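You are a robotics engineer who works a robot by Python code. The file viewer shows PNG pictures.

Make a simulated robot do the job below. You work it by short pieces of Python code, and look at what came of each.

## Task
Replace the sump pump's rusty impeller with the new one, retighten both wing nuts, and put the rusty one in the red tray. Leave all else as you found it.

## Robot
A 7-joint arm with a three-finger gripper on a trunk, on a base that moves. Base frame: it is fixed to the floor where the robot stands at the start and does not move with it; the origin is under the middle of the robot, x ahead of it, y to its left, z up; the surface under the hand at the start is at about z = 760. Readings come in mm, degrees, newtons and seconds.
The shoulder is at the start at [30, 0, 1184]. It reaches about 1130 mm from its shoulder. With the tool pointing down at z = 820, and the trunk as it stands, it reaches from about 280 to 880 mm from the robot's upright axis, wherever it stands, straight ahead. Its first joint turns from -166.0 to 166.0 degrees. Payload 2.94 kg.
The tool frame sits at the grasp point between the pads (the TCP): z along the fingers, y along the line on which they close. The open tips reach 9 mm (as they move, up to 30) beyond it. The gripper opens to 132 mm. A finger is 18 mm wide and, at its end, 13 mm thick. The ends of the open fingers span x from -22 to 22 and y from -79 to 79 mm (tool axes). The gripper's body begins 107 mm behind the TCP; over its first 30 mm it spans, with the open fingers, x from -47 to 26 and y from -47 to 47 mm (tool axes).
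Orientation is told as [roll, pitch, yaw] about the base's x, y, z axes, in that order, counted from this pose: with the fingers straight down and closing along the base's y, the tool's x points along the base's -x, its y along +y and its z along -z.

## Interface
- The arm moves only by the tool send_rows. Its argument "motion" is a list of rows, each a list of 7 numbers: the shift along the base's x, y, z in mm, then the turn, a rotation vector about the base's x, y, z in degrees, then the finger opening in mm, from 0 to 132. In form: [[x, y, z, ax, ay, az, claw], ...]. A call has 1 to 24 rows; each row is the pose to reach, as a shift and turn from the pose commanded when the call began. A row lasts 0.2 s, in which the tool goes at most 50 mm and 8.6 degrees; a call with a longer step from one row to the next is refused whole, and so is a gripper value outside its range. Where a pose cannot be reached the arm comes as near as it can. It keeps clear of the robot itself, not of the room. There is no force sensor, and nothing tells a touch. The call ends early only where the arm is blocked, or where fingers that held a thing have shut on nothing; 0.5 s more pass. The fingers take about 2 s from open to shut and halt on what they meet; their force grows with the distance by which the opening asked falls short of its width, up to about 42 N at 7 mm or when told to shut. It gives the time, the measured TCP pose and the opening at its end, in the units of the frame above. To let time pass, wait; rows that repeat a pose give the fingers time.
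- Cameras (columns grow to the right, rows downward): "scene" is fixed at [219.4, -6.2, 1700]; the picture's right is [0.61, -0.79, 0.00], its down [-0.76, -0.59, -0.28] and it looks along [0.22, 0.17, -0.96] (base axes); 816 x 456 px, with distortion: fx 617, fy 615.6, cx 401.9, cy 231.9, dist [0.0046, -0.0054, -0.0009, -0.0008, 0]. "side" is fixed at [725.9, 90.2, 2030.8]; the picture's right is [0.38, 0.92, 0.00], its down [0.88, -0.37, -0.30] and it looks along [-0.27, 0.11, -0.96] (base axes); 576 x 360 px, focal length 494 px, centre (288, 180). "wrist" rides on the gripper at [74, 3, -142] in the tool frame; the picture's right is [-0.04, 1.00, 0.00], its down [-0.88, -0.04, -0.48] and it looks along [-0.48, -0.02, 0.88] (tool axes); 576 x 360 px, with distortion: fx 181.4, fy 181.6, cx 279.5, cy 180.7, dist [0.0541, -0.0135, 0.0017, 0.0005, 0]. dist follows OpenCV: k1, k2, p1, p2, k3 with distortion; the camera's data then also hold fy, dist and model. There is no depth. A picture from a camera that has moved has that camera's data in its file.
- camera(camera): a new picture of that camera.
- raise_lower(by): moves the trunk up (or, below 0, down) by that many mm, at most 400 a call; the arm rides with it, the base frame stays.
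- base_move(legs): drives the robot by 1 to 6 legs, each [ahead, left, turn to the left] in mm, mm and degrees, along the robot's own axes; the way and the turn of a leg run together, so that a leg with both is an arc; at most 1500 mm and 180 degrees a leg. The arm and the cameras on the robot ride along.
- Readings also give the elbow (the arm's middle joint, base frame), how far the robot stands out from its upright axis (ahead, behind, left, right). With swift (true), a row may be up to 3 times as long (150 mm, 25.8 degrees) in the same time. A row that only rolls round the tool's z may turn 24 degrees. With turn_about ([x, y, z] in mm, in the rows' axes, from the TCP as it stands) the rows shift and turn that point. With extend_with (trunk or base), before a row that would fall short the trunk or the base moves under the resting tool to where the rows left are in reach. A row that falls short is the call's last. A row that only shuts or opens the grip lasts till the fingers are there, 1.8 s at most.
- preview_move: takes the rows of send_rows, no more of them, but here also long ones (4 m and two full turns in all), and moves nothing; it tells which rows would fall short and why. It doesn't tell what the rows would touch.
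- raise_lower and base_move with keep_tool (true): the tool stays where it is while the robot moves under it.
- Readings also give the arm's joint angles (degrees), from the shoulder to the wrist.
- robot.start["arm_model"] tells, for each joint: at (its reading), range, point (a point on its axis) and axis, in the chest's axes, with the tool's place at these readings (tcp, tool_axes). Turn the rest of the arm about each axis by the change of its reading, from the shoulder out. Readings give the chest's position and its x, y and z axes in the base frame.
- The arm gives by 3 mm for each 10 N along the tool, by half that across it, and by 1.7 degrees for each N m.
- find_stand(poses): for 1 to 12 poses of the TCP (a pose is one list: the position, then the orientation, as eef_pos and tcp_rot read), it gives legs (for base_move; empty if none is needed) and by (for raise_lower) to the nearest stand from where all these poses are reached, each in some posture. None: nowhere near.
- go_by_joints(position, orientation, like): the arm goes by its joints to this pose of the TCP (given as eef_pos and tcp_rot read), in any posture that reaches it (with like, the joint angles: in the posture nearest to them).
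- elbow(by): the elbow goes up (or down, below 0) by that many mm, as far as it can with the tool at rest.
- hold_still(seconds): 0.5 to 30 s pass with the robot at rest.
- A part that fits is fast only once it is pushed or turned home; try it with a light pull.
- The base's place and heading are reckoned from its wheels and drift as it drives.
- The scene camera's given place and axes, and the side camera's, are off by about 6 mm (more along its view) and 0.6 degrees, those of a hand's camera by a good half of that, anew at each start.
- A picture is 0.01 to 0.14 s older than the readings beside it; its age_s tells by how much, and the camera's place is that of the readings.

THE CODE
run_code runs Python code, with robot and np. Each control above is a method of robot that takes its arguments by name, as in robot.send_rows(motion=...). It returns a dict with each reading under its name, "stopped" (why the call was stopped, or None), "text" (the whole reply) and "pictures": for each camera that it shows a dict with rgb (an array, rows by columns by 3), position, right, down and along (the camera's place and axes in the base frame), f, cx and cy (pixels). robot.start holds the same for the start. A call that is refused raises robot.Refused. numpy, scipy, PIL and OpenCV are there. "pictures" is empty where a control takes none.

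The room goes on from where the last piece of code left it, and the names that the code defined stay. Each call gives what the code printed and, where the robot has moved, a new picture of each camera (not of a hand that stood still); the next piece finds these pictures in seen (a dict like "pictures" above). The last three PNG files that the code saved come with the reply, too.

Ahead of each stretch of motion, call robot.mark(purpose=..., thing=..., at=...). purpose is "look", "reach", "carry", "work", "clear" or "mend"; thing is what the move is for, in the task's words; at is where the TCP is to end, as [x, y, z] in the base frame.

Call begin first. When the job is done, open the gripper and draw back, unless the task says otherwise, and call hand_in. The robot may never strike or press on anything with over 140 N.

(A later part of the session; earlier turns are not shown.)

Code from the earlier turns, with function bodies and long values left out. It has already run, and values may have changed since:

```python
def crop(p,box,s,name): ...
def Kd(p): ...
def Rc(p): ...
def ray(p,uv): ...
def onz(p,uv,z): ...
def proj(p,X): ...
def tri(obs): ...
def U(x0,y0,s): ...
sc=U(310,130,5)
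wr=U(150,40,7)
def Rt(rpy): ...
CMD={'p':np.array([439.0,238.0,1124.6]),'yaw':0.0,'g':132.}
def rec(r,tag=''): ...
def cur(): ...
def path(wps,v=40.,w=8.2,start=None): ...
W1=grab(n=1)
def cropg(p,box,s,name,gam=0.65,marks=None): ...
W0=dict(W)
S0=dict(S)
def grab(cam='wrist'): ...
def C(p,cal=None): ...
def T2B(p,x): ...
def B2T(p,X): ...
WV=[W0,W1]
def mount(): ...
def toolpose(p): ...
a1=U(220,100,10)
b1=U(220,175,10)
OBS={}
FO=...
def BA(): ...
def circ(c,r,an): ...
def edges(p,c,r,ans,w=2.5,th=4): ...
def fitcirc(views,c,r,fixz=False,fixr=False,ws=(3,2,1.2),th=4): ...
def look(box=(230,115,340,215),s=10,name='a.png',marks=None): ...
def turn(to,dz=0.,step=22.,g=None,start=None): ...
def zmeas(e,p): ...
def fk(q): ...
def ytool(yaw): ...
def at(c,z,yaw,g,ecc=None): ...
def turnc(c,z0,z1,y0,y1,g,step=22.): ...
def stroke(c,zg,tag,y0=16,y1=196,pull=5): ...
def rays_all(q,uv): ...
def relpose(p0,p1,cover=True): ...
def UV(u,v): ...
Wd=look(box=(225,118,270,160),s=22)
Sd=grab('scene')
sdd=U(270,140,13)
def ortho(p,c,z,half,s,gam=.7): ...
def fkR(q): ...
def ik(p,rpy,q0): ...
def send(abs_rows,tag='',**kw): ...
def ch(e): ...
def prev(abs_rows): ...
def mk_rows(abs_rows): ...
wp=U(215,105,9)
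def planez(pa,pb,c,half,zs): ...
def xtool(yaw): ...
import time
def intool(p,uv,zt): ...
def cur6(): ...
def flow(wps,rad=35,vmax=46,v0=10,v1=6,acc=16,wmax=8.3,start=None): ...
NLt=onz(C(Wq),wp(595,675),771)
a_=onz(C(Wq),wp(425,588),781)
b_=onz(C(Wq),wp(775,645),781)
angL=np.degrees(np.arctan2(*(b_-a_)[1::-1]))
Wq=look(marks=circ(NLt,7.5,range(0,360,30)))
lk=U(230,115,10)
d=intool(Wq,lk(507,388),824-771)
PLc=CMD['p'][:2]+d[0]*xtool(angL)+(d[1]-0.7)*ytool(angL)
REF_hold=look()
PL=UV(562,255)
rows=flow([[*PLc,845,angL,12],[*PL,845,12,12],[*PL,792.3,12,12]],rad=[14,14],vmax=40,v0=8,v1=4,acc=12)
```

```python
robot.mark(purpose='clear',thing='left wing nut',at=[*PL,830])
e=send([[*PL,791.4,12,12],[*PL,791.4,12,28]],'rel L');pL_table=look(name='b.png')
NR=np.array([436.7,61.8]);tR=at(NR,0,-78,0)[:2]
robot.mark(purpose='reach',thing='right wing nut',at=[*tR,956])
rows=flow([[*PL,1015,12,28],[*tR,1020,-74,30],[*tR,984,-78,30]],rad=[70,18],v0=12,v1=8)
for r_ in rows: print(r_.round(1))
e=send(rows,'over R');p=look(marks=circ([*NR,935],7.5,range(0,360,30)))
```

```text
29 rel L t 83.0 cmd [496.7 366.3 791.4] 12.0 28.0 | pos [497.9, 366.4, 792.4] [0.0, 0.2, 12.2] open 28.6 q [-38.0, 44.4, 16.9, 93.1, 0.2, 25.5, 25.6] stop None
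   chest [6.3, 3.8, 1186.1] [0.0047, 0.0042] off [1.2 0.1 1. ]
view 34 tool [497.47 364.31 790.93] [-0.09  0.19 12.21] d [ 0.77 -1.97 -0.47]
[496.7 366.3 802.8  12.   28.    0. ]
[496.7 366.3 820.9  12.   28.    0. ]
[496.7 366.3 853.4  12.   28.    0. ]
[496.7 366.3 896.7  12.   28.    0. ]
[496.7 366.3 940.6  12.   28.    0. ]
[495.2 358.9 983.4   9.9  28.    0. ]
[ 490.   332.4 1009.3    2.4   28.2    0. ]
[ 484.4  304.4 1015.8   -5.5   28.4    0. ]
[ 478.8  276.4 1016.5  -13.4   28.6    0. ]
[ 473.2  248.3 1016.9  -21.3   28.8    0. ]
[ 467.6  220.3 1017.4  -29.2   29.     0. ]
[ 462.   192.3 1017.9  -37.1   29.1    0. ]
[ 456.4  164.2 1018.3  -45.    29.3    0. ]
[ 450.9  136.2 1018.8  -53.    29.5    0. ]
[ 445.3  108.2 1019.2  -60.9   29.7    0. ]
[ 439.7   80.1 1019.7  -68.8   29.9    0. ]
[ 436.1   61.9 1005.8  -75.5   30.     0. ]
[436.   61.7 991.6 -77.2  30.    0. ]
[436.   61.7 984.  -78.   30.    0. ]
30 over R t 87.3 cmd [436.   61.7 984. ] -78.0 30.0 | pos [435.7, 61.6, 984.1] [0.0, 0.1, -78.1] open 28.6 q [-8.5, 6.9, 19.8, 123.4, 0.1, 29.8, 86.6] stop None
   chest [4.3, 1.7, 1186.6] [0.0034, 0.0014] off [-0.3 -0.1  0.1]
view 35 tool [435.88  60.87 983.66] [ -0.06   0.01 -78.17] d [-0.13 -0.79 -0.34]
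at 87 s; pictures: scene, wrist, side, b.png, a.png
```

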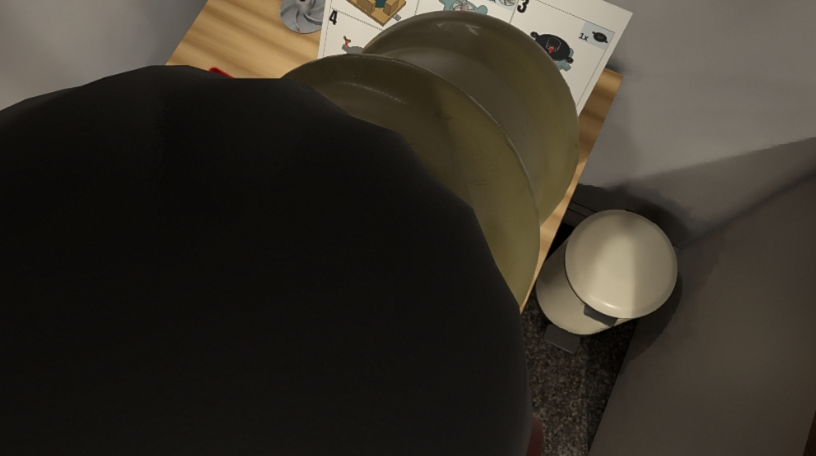

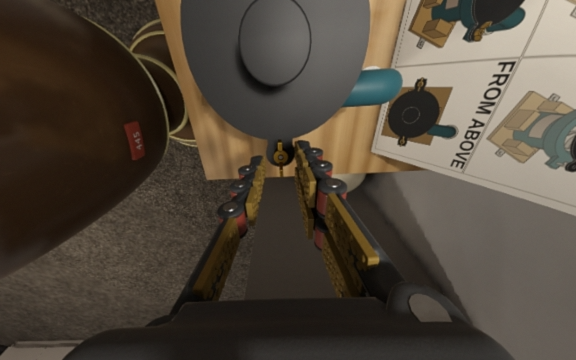

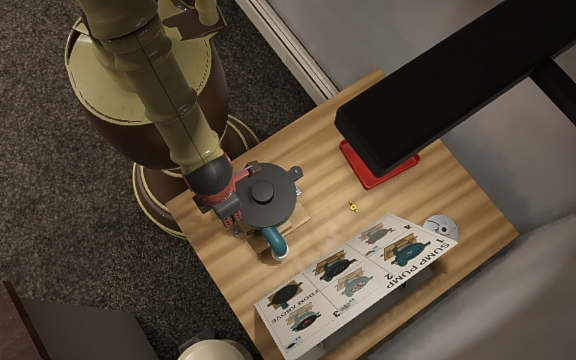

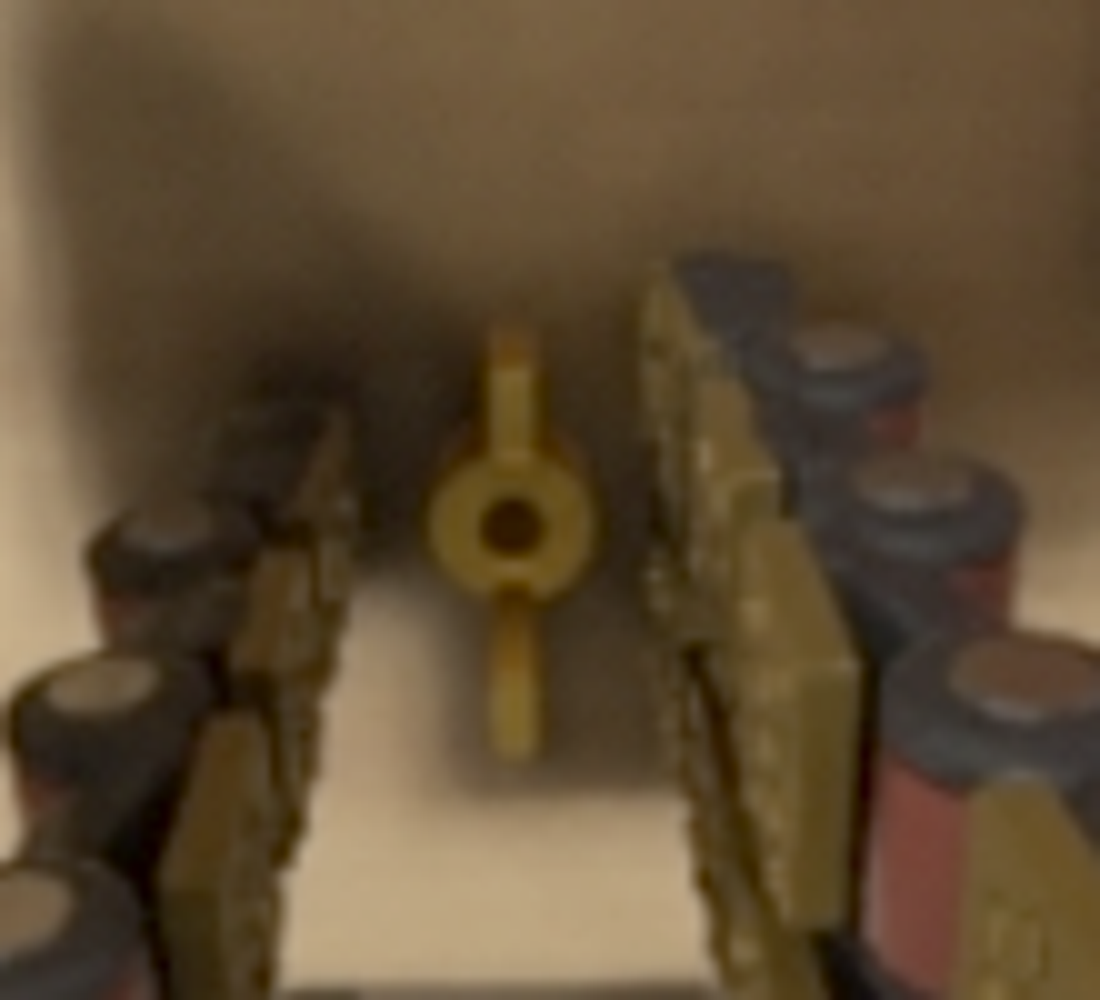

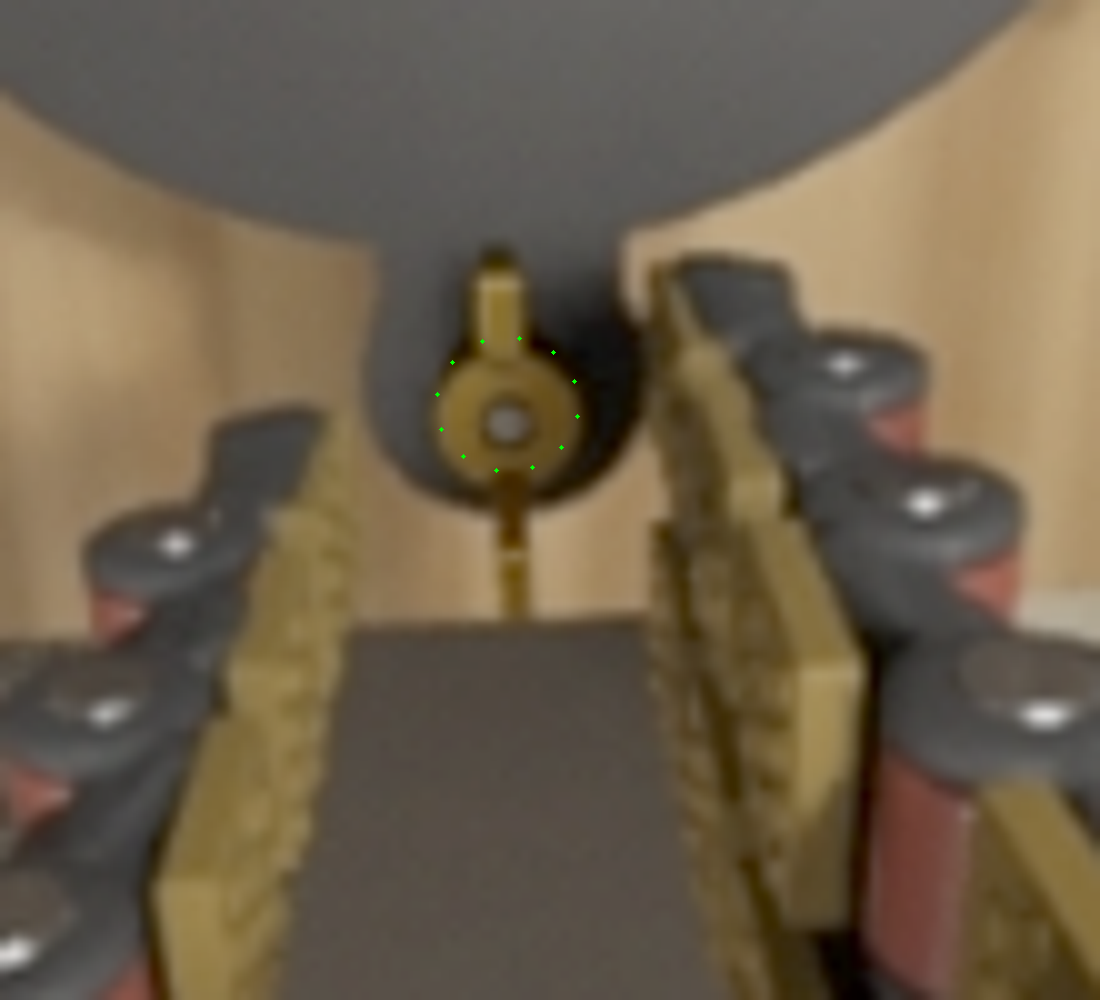

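```python
def F(p):
    # picture with its pose averaged with the TCP reading
    q=dict(p);t,R=toolpose(p);q['position']=np.array(p['position'])+(p['pos']-t)/2;return q
so={2:(508,504),3:(508,507),6:(508,515),7:(508,507),9:(523,511),10:(510,504),11:(510,503),12:(509,502),13:(509,505),14:(508,488),15:(508,491),16:(507,487),17:(508,493),20:(510,490)}
print(mount())
print(tri([(C(F(WV[i])),lk(*uv)) for i,uv in so.items()]))
print(tri([(C(F(WV[i])),lk(*uv)) for i,uv in so.items()]+[(C(F(W1)),a1(598,442)),(C(F(Wd)),lk(950,872))]))
pR=WV[-1]
print(tri([(C(F(pR)),lk(507,421)),(C(F(W1)),b1(647,738)),(C(F(W0)),wr(198,629)),(C(S0),sc(802,531))]))
for z in (934,935,936): print(z,intool(pR,lk(507,421),983.9-z))
```

```text
(array([  73.89725947,    2.98787855, -142.22032782]), array([[-0.04296652,  0.9990764 , -0.00048198],
       [-0.87864716, -0.03801692, -0.47595575],
       [-0.47553448, -0.02002667,  0.8794691 ]]))
(array([397.3, 243.1, 936.1]), [0.9, 0.8, 0.8, 0.5, 0.4, 1.0, 0.7, 0.9, 1.0, 0.8, 0.7, 0.6, 0.1, 0.7])
(array([397.4, 243.2, 935.9]), [0.8, 0.9, 0.8, 0.4, 0.3, 1.0, 0.9, 0.8, 1.1, 0.8, 0.8, 0.6, 0.2, 0.6, 0.8, 1.2])
(array([437. ,  61.5, 935.1]), [1.1, 0.6, 0.7, 0.4])
934 [-1.53989303  0.91688752 49.9       ]
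935 [-1.14318096  0.92809826 48.9       ]
936 [-0.74646889  0.939309   47.9       ]
at 87 s; pictures: none, as the robot has not moved
```

```python
MT=mount();mount=lambda:MT
for p in (W0,W1): p['position']=F(p)['position']
OBS['stud']=[(F(WV[i]),lk(*uv),.7) for i,uv in so.items()]+[(F(Wd),lk(950,872),.7),(Sd,sdd(937,488),.4),(W1,a1(598,442),.4)]
OBS['nutR']+=[(F(pR),lk(507,421),.7)]
OBS['Lt']=[(F(WV[30]),wp(595,675),.7),(F(WV[31]),lk(507,388),.7)]
FO+=[(pR,pR,lk(652,263),1,1,14.5,1),(pR,pR,lk(655,523),-1,1,14.5,1),(pR,pR,lk(345,412),0,1,-14.5,1)]
X=BA()
for z in (934,935,936): print(z,intool(pR,lk(507,421),983.9-z))
for uv in ((507,526),(507,504)): print([intool(REF_hold,lk(*uv),z).round(2) for z in (20,23)])
```

```text
rms 0.6955123217062338 {'wrist': array([-0.36, -1.77,  8.69,  0.8 , -0.06, -0.19]), 'scene': array([-7.32, -0.67, -2.87,  0.24,  0.08,  0.11]), 'side': array([ 1.39, -1.11, -1.18,  0.05,  0.19, -0.16])} [0.35 0.54 1.   0.1  0.1  0.13] finger [13.    8.35  0.29  8.6  29.38] [0.22 0.25 0.25 0.78 1.16]
nutL [397.8 243.1 935.5] [0.3 0.3 1.4]
nutR [436.5  61.1 935.8] [0.5 0.8 1.4]
knob [416.8 152.3 955.7] [0.6 0.6 1.6]
Lout [394.7 258.1 943.1] [0.6 0.7 2.4]
Lin [401.2 227.9 944.7] [0.6 0.7 2.3]
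Rin [433.7  76.4 943.8] [0.6 0.8 1.8]
Rout [439.6  46.5 944.5] [0.7 0.9 1.8]
bfl [482.  251.1 767.8] [1.  0.9 4.3]
bnl [318.  216.8 765.8] [0.8 0.7 2.9]
x1 [640.1 319.2 886.5] [1.7 1.3 2.8]
x2 [666.8 187.8 885.9] [1.4 0.9 2. ]
x3 [ 774.7   64.2 1025.8] [1.9 1.4 1.6]
x4 [757.6  70.2 998.9] [1.7 1.3 1.6]
x5 [577.9 307.5 770.7] [1.3 0.8 3.2]
x6 [604.4 175.6 771. ] [1.5 1.  3.6]
x7 [629.7  33.6 760.8] [1.5 1.4 3.3]
tc [295.9 -89.4 754. ] [1.7 2.4 5. ]
stud [397.3 243.2 936.3] [0.2 0.2 1. ]
Lt [250.2 526.6 771.6] [0.6 0.7 1.2]
[-1.2 -0.2  0.4 -0.3 -1.7 -0.2  0.4  2.6 -0.4  0.6  0.6 -1.  -0.2 -0.2  0.4 -0.9 -0.5  0.4 -1.  -0.2 -0.4 -0.9 -0.6 -0.1  0.2 -0.1 -0.2 -0.3 -0.2
 -0.2]
934 [-1.56731125  0.50967125 49.9       ]
935 [-1.17030906  0.52062334 48.9       ]
936 [-0.77330688  0.53157544 47.9       ]
[array([-0.11,  0.39, 20.  ]), array([-1.5 ,  0.34, 23.  ])]
[array([ 2.13,  0.48, 20.  ]), array([ 0.78,  0.44, 23.  ])]
at 87 s; pictures: none, as the robot has not moved
```

```python
CR=np.array([436.9,60.9]);ZG=956.2
robot.mark(purpose='reach',thing='right wing nut',at=[*CR,ZG])
e=send([at(CR,972,-78,30),at(CR,961,-78,30),at(CR,ZG,-78,30),at(CR,ZG,-78,0)],'grip R');look(name='b.png')
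assert 11<e['open']<16
robot.mark(purpose='work',thing='right wing nut',at=[*CR,ZG+4])
e=send(turnc(CR,ZG,ZG+.8,-78,174,0,23),'unscrew R1');look()
```

```text
31 grip R t 89.2 cmd [436.2  60.8 956.2] -78.0 0.0 | pos [435.6, 60.9, 954.4] [-0.2, -0.1, -78.0] open 13.0 q [-8.5, 9.4, 21.8, 122.7, -0.1, 26.1, 86.6] stop None
   chest [4.5, 1.6, 1186.6] [0.0035, 0.0014] off [-0.6  0.1 -1.8]
view 36 tool [435.82  62.38 955.34] [ -0.17   0.04 -78.08] d [-0.4   1.63 -0.86]
32 unscrew R1 t 92.2 cmd [437.   61.6 957. ] 174.0 0.0 | pos [437.7, 62.4, 955.0] [0.1, 0.0, 174.3] open 13.0 q [-8.5, 7.6, 24.6, 120.9, 0.1, 26.6, -165.8] stop None
   chest [4.0, 2.1, 1186.6] [0.0031, 0.0018] off [ 0.7  0.8 -2. ]
view 37 tool [437.28  62.12 956.24] [ -0.02  -0.04 174.19] d [ 0.31  0.53 -0.76]
at 92 s; pictures: scene, wrist, side, b.png, a.png
```

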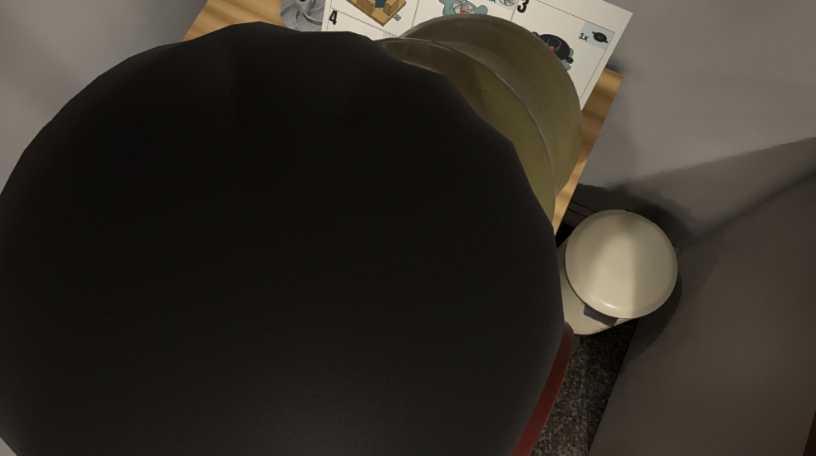

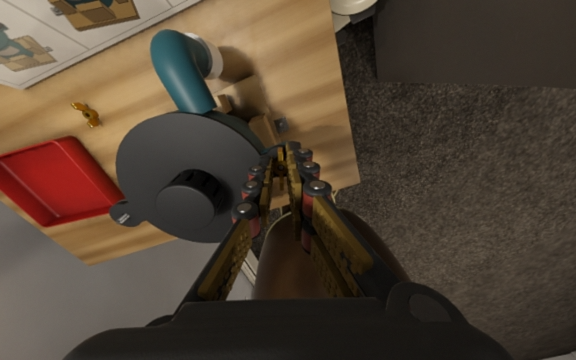

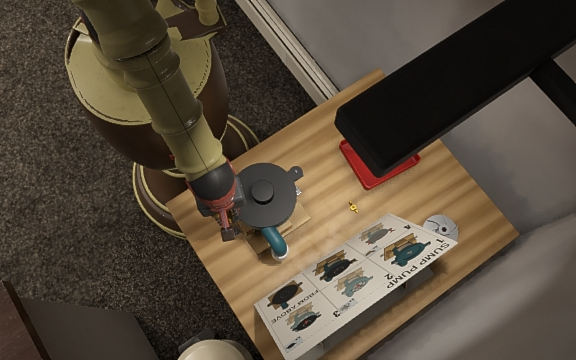

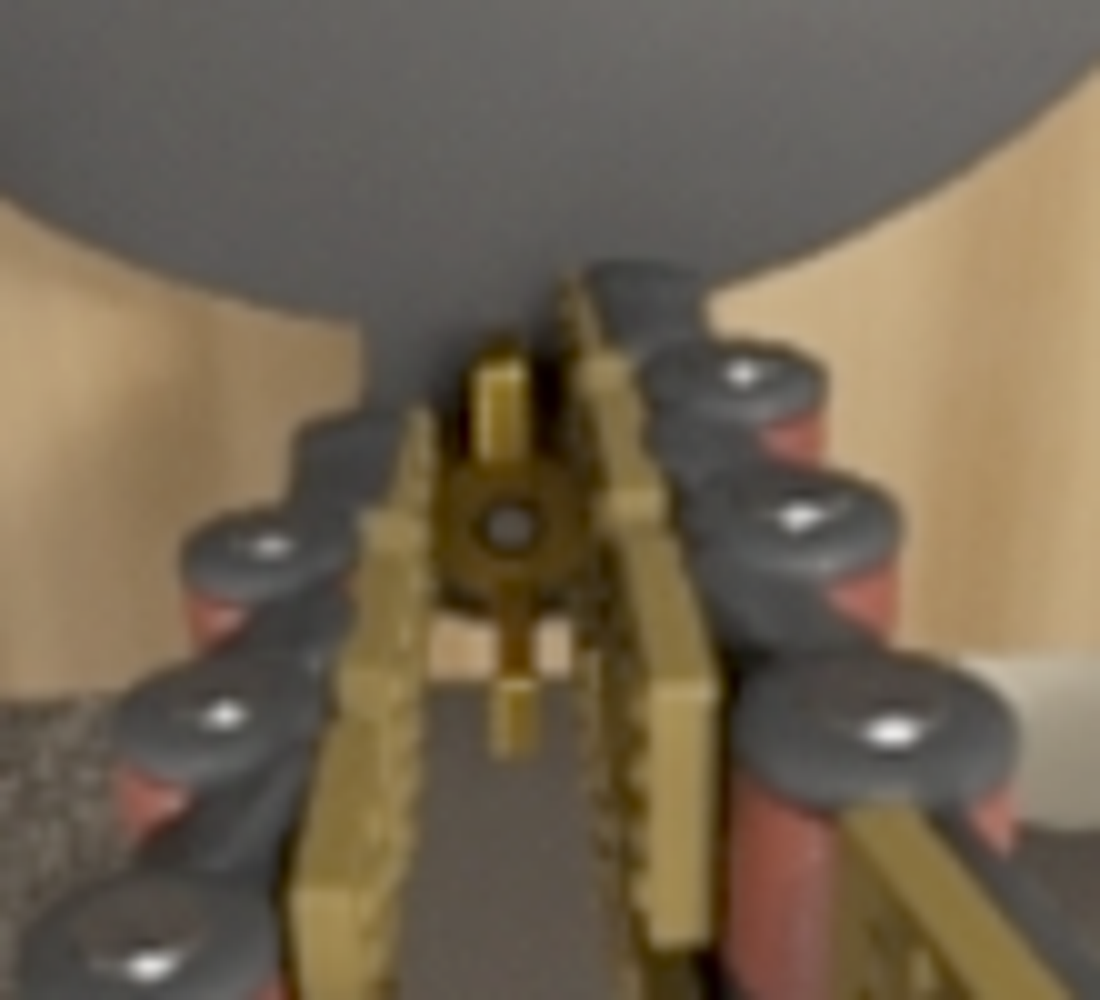

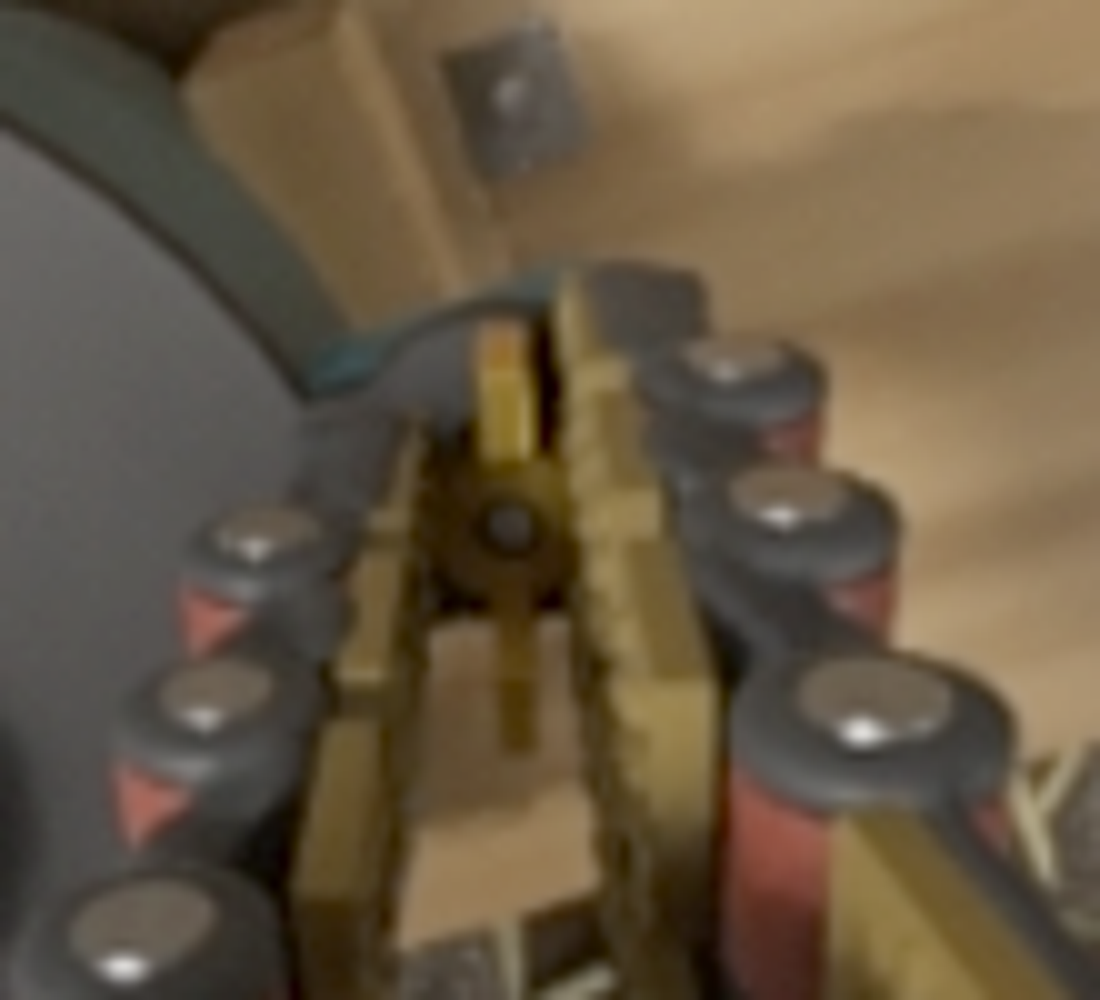

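```python
CR=np.array([436.9,61.1])
def regrip(c,z0,z1,y0,g,tag):
    y=CMD['yaw']
    rows=[np.r_[cur()[:4],46]]+turnc(c,z0,z1,y,y0,46,23.5)+[at(c,z1,y0,g)]
    e=send(rows,tag);p=look(name='b.png');return e,p
e,p=regrip(CR,957,957.2,-160,8,'regrip R2')
```

```text
33 regrip R2 t 98.5 cmd [436.7  61.8 957.2] -160.0 8.0 | pos [438.9, 63.0, 956.9] [-0.1, 0.2, -159.9] open 13.5 q [-8.5, 5.8, 28.3, 118.8, 0.4, 26.8, 168.0] stop None
   chest [5.7, 3.1, 1190.9] [0.0041, 0.0016] off [ 2.2  1.2 -0.3]
view 38 tool [438.11  61.41 958.82] [  -0.17    0.12 -159.9 ] d [ 1.45 -0.34  1.62]
at 99 s; pictures: scene, wrist, side, b.png
```

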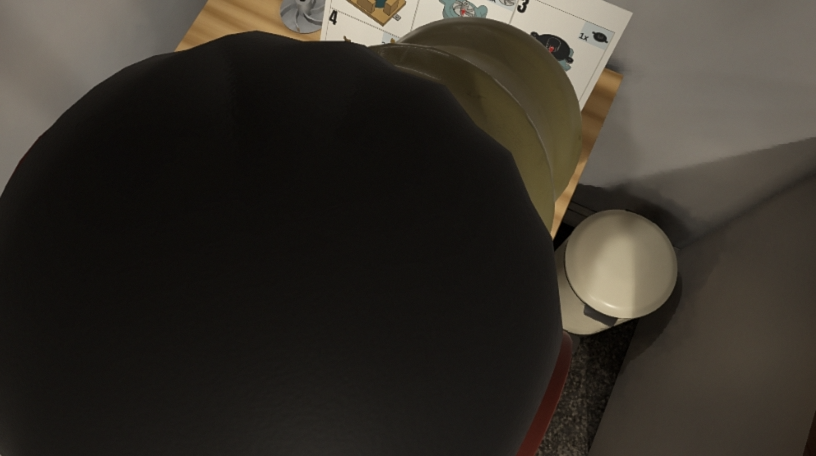

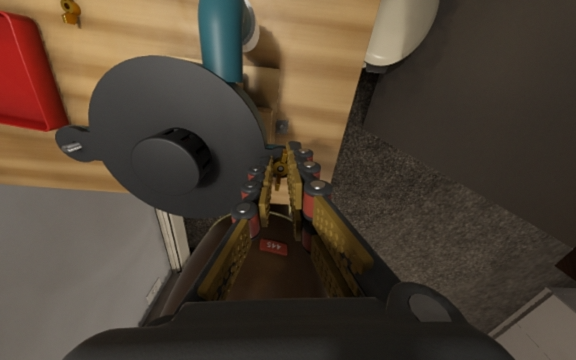

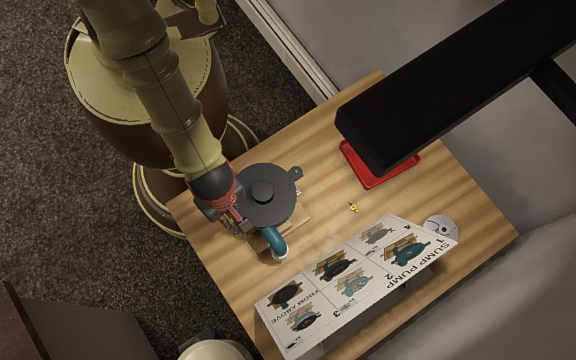

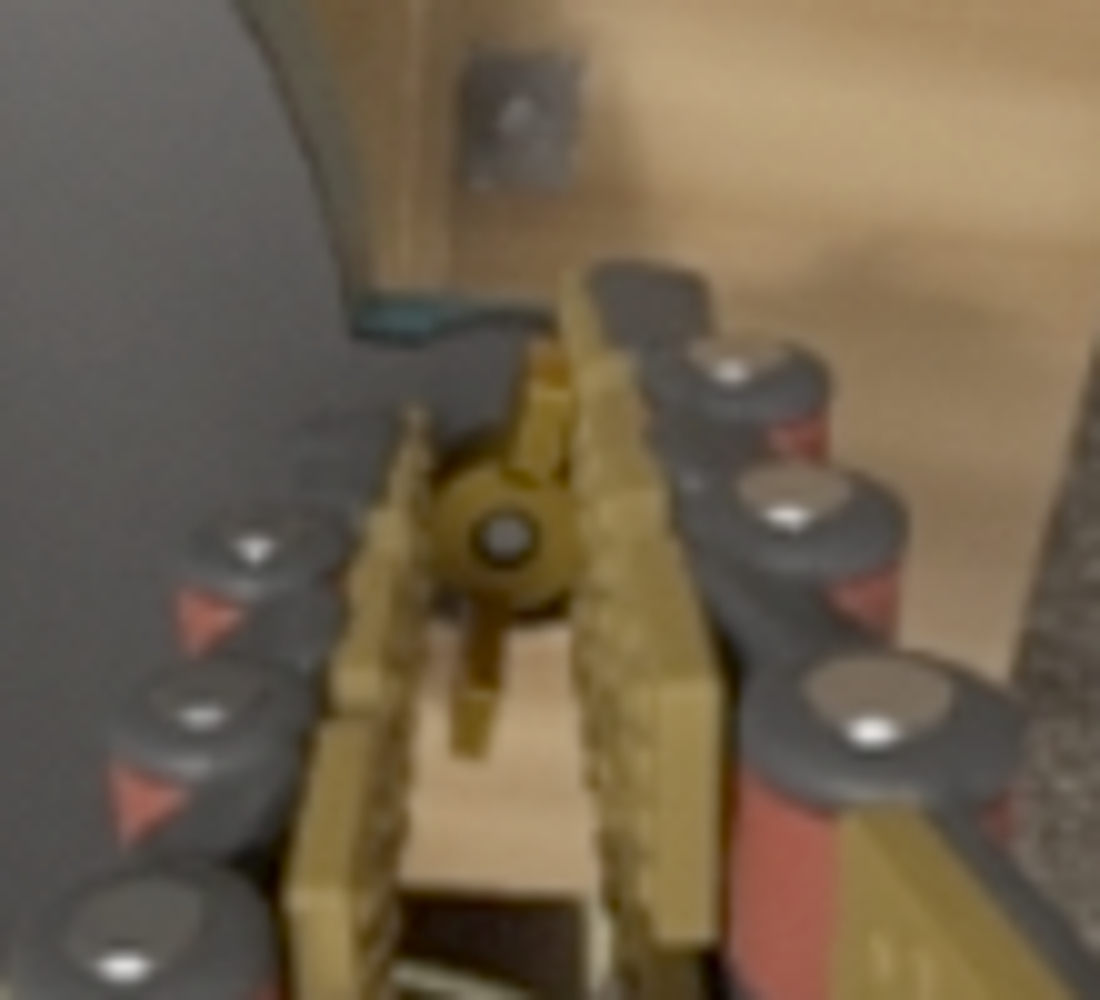

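```python
def at(c,z,yaw,g,ecc=(0,.6)): return np.array([*(np.array(c[:2])-ecc[0]*xtool(yaw)-ecc[1]*ytool(yaw)),z,yaw,g])
def turnc(c,z0,z1,y0,y1,g,step=23.,ecc=(0,.6)):
    d=y1-y0; n=int(np.ceil(abs(d)/step))+1
    w=np.ones(n);w[0]=w[-1]=.5; s=np.cumsum(w)/w.sum()
    return [at(c,z0+(z1-z0)*k,y0+d*k,g,ecc) for k in s]
def turn_here(y1,dz,ecc,tag,step=23.):
    y=CMD['yaw'];c=CMD['p'][:2]+ecc[0]*xtool(y)+ecc[1]*ytool(y)
    e=send(turnc(c,CMD['p'][2],CMD['p'][2]+dz,y,y1,CMD['g'],step,ecc),tag);p=look();return c,e,p
CR,e,p=turn_here(174,1.0,(-1.8,.5),'unscrew R2');print(CR)
```

```text
34 unscrew R2 t 102.1 cmd [437.   61.  958.2] 174.0 8.0 | pos [438.2, 62.5, 958.0] [-0.2, -0.1, 173.7] open 13.5 q [-8.3, 4.2, 30.7, 117.2, 0.6, 27.7, -165.9] stop None
   chest [5.8, 3.3, 1190.9] [0.0041, 0.0017] off [ 1.2  1.5 -0.2]
view 39 tool [438.53  60.6  956.7 ] [ -0.24  -0.08 173.76] d [ 1.54 -0.38 -1.5 ]
[435.14014925  60.67230227]
at 102 s; pictures: scene, wrist, side, a.png
```

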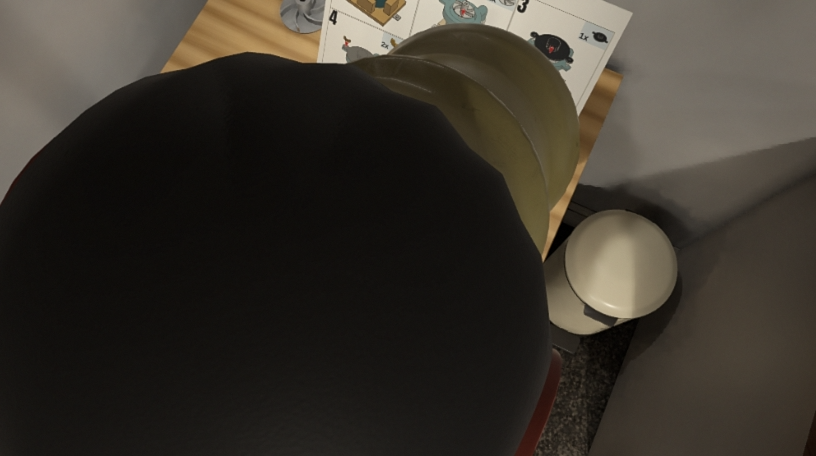

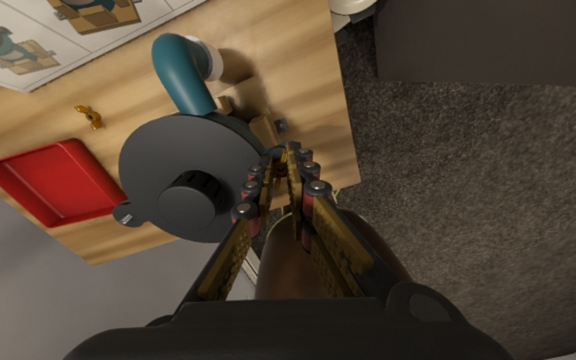

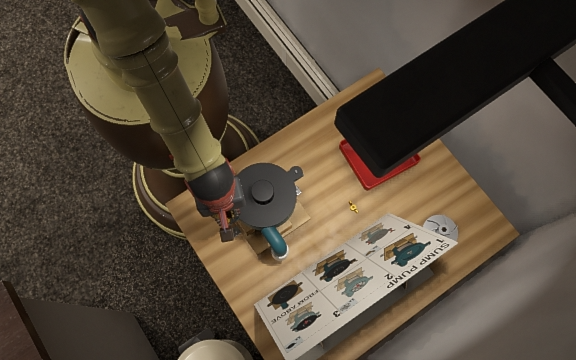

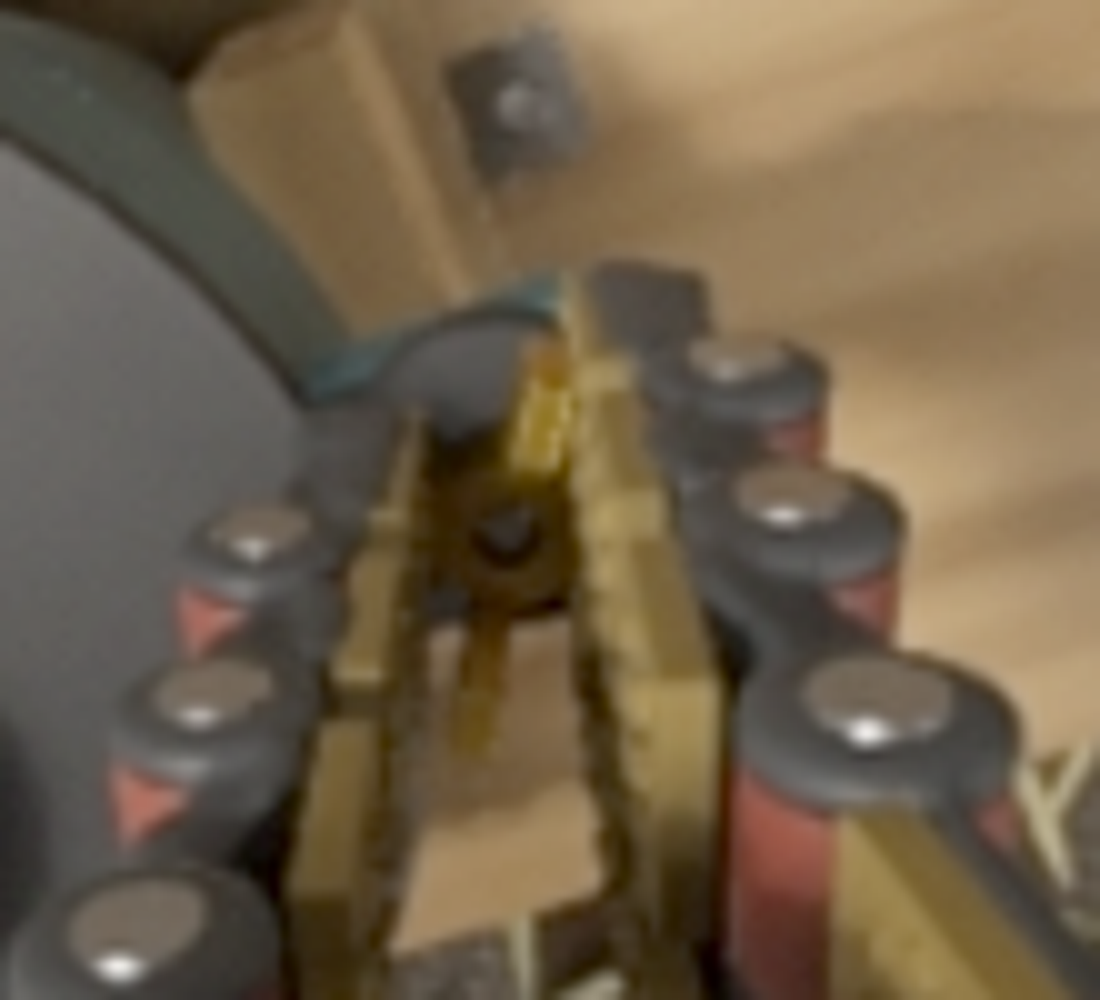

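```python
e,p=regrip(CR,957.6,957.6,-160,8,'regrip R3')
```

```text
35 regrip R3 t 108.4 cmd [434.9  61.2 957.6] -160.0 8.0 | pos [437.5, 63.6, 955.8] [0.0, 0.0, -159.8] open 13.4 q [-8.5, 2.7, 32.9, 116.2, 0.2, 27.9, 168.3] stop None
   chest [6.0, 3.3, 1190.9] [0.0043, 0.0018] off [ 2.6  2.4 -1.8]
view 40 tool [437.3   62.04 957.94] [  -0.01    0.03 -159.96] d [2.37 0.8  0.34]
at 108 s; pictures: scene, wrist, side, b.png
```

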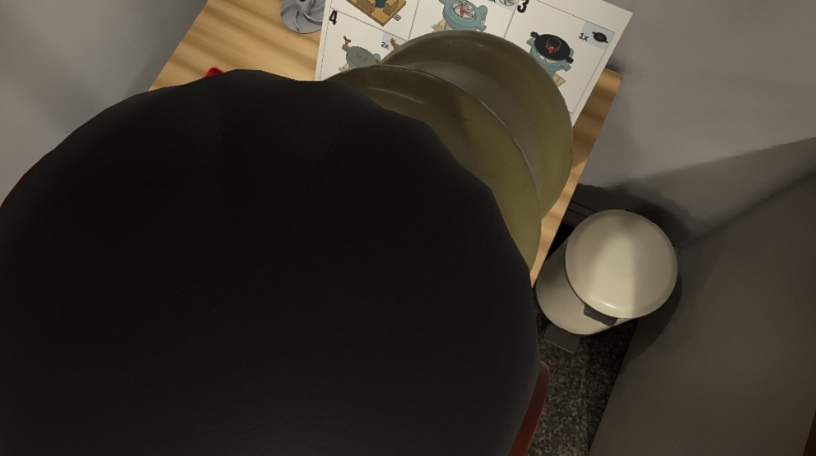

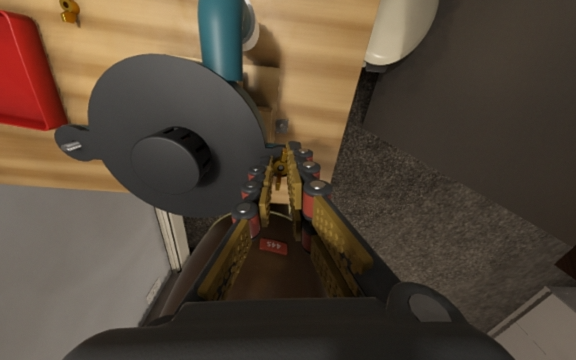

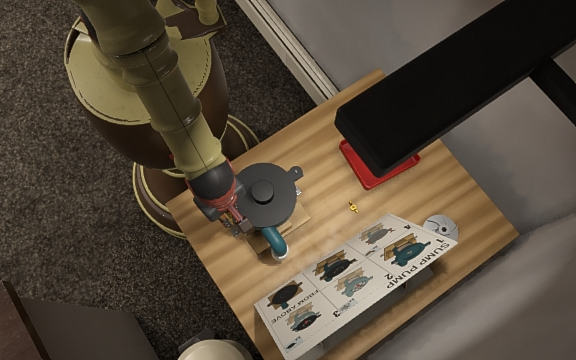

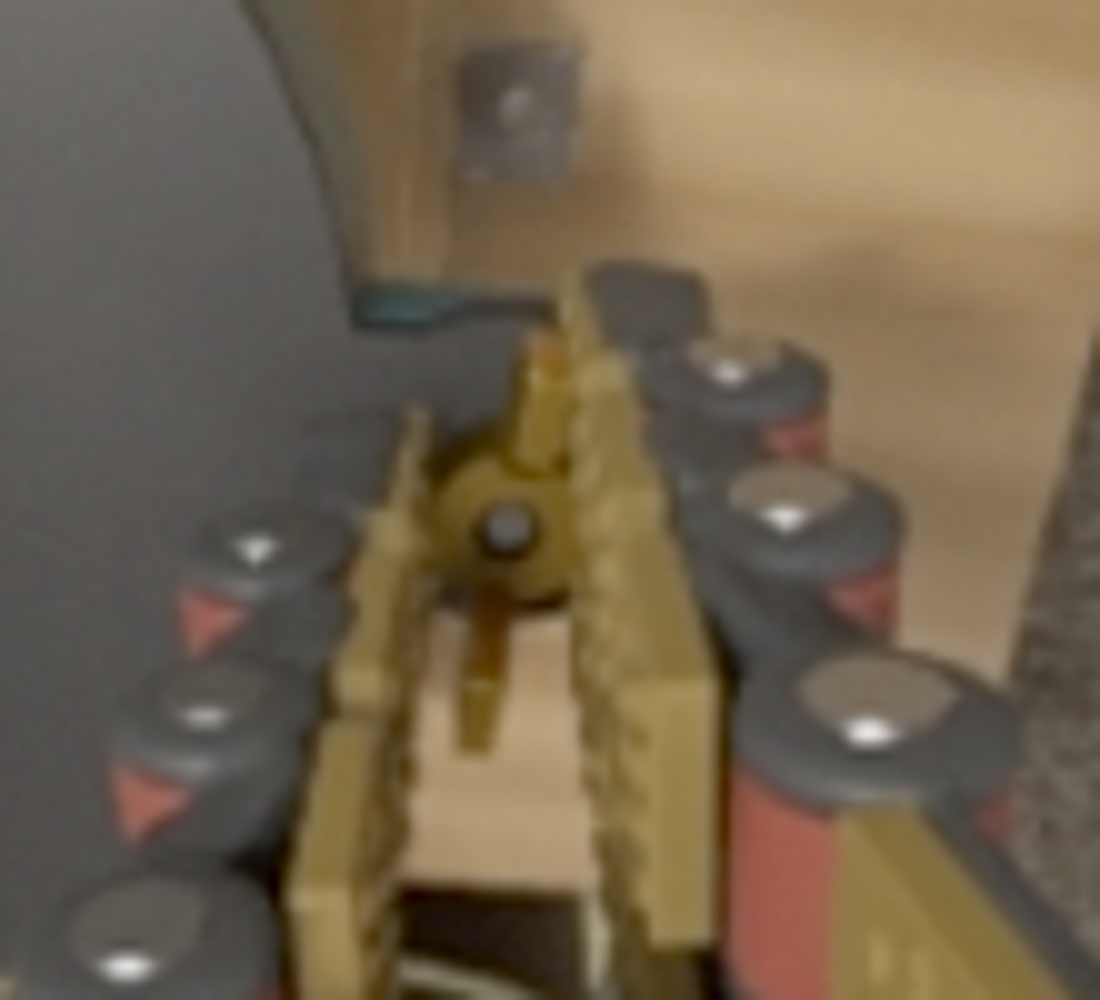

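```python
CR=np.array([435.3,60.7])
e=send(turnc(CR,957.6,958.6,-160,174,8,23,(-.8,.5)),'unscrew R3');look(name=None)
e,p=regrip(CR,958.6,958.6,-160,8,'regrip R4')
assert 11<e['open']<16
e=send(turnc(CR,958.6,959.6,-160,174,8,23,(-.8,.5)),'unscrew R4');look()
```

```text
36 unscrew R3 t 112.2 cmd [436.1  61.1 958.6] 174.0 8.0 | pos [437.5, 62.3, 958.3] [-0.2, -0.2, 174.1] open 13.4 q [-8.4, 2.2, 34.3, 115.2, 0.5, 28.1, -166.0] stop None
   chest [3.9, 1.8, 1193.6] [0.0039, 0.0016] off [ 1.4  1.2 -0.3]
view 41 tool [436.58  61.33 957.75] [ -0.21  -0.12 174.01] d [ 0.44  0.21 -0.85]
37 regrip R4 t 118.6 cmd [435.1  61.3 958.6] -160.0 8.0 | pos [436.2, 63.2, 958.2] [-0.1, -0.1, -160.3] open 13.6 q [-8.5, 1.3, 35.7, 114.5, 0.2, 28.4, 168.7] stop None
   chest [3.6, 1.6, 1193.9] [0.0036, 0.0011] off [ 1.1  1.9 -0.4]
view 42 tool [436.37  61.29 957.99] [  -0.12   -0.01 -160.38] d [ 1.27  0.03 -0.61]
38 unscrew R4 t 122.2 cmd [436.1  61.1 959.6] 174.0 8.0 | pos [436.3, 61.8, 959.8] [-0.3, -0.3, 174.3] open 13.6 q [-8.3, 0.8, 36.4, 113.8, 0.6, 28.9, -166.4] stop None
   chest [3.2, 3.0, 1193.7] [0.0034, 0.0019] off [0.2 0.7 0.2]
view 43 tool [436.25  61.21 959.3 ] [ -0.18  -0.24 174.22] d [ 0.1  0.1 -0.3]
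at 122 s; pictures: scene, wrist, side, b.png, a.png
```

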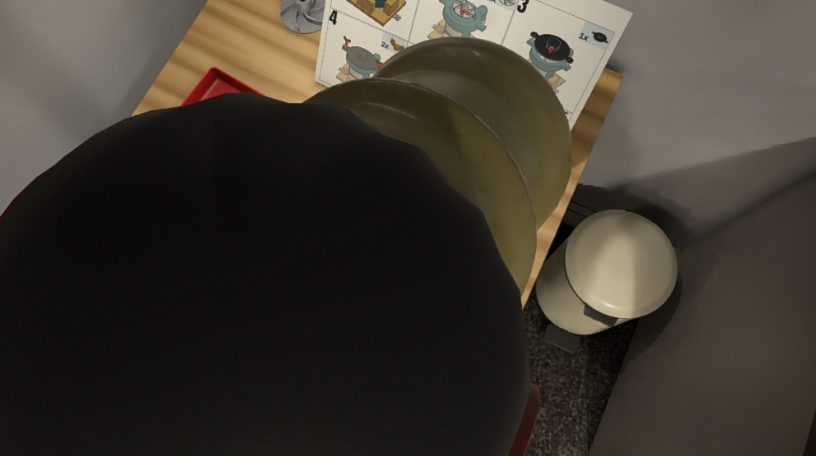

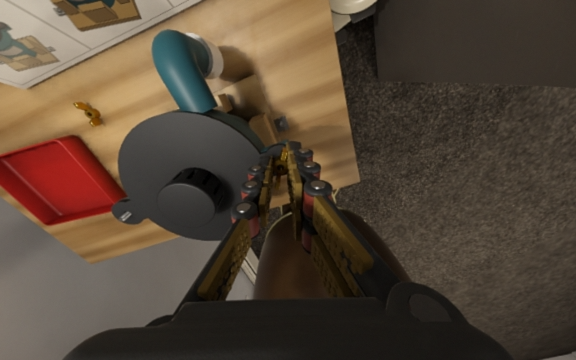

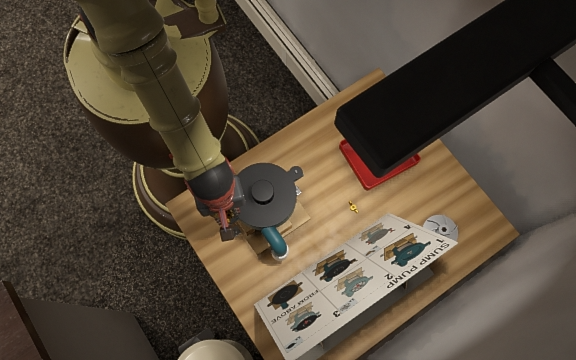

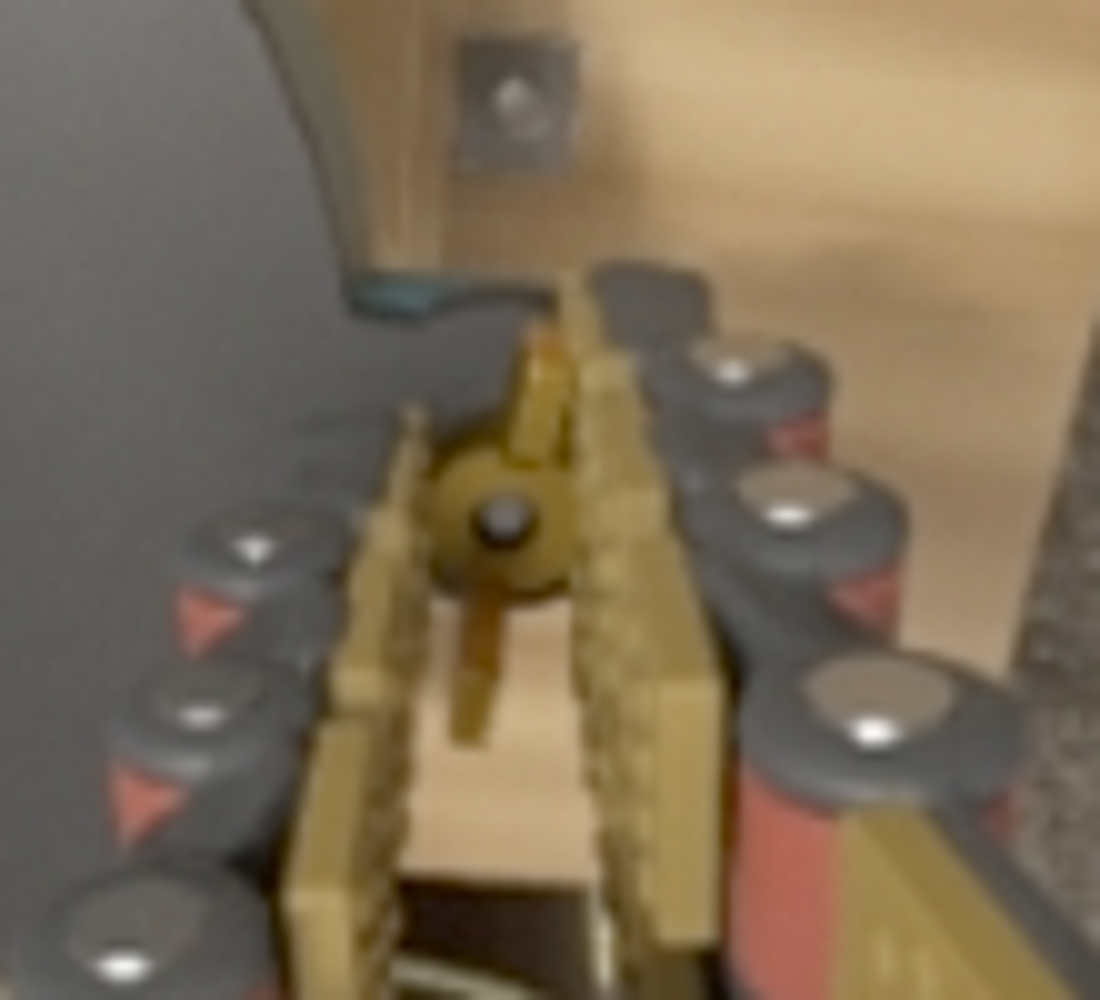

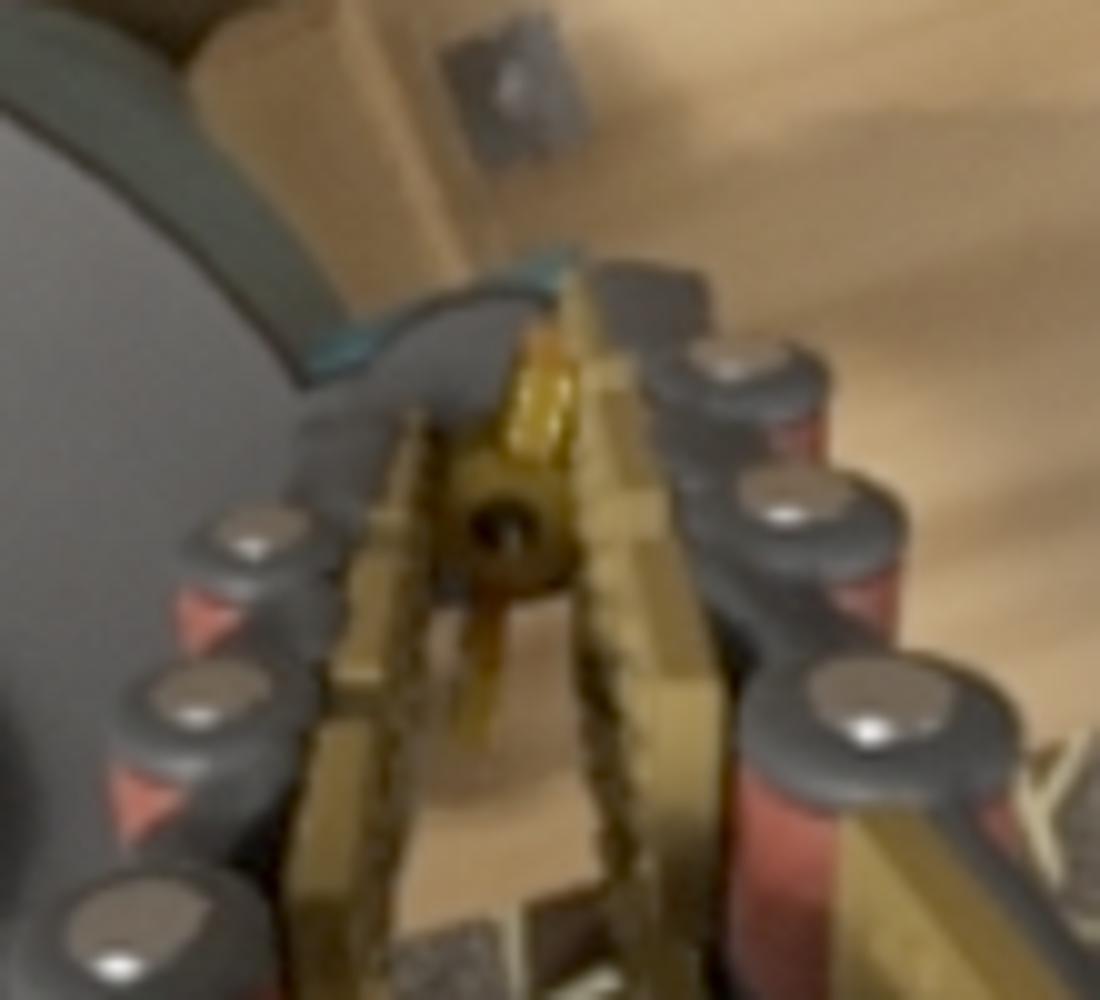

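```python
CR=np.array([435.8,60.8])
e,p=regrip(CR,959.6,959.3,-20,11.5,'regrip R5')
```

```text
39 regrip R5 t 127.0 cmd [435.6  60.2 959.3] -20.0 11.5 | pos [435.7, 62.0, 959.2] [0.3, 0.1, -20.2] open 13.6 q [-8.2, 0.3, 37.0, 113.8, 0.7, 28.6, 27.8] stop None
   chest [5.0, 1.8, 1193.4] [0.0034, 0.0014] off [ 0.1  1.8 -0.1]
view 44 tool [436.36  59.93 958.48] [  0.2    0.   -20.05] d [ 0.77 -0.3  -0.82]
at 127 s; pictures: scene, wrist, side, b.png
```

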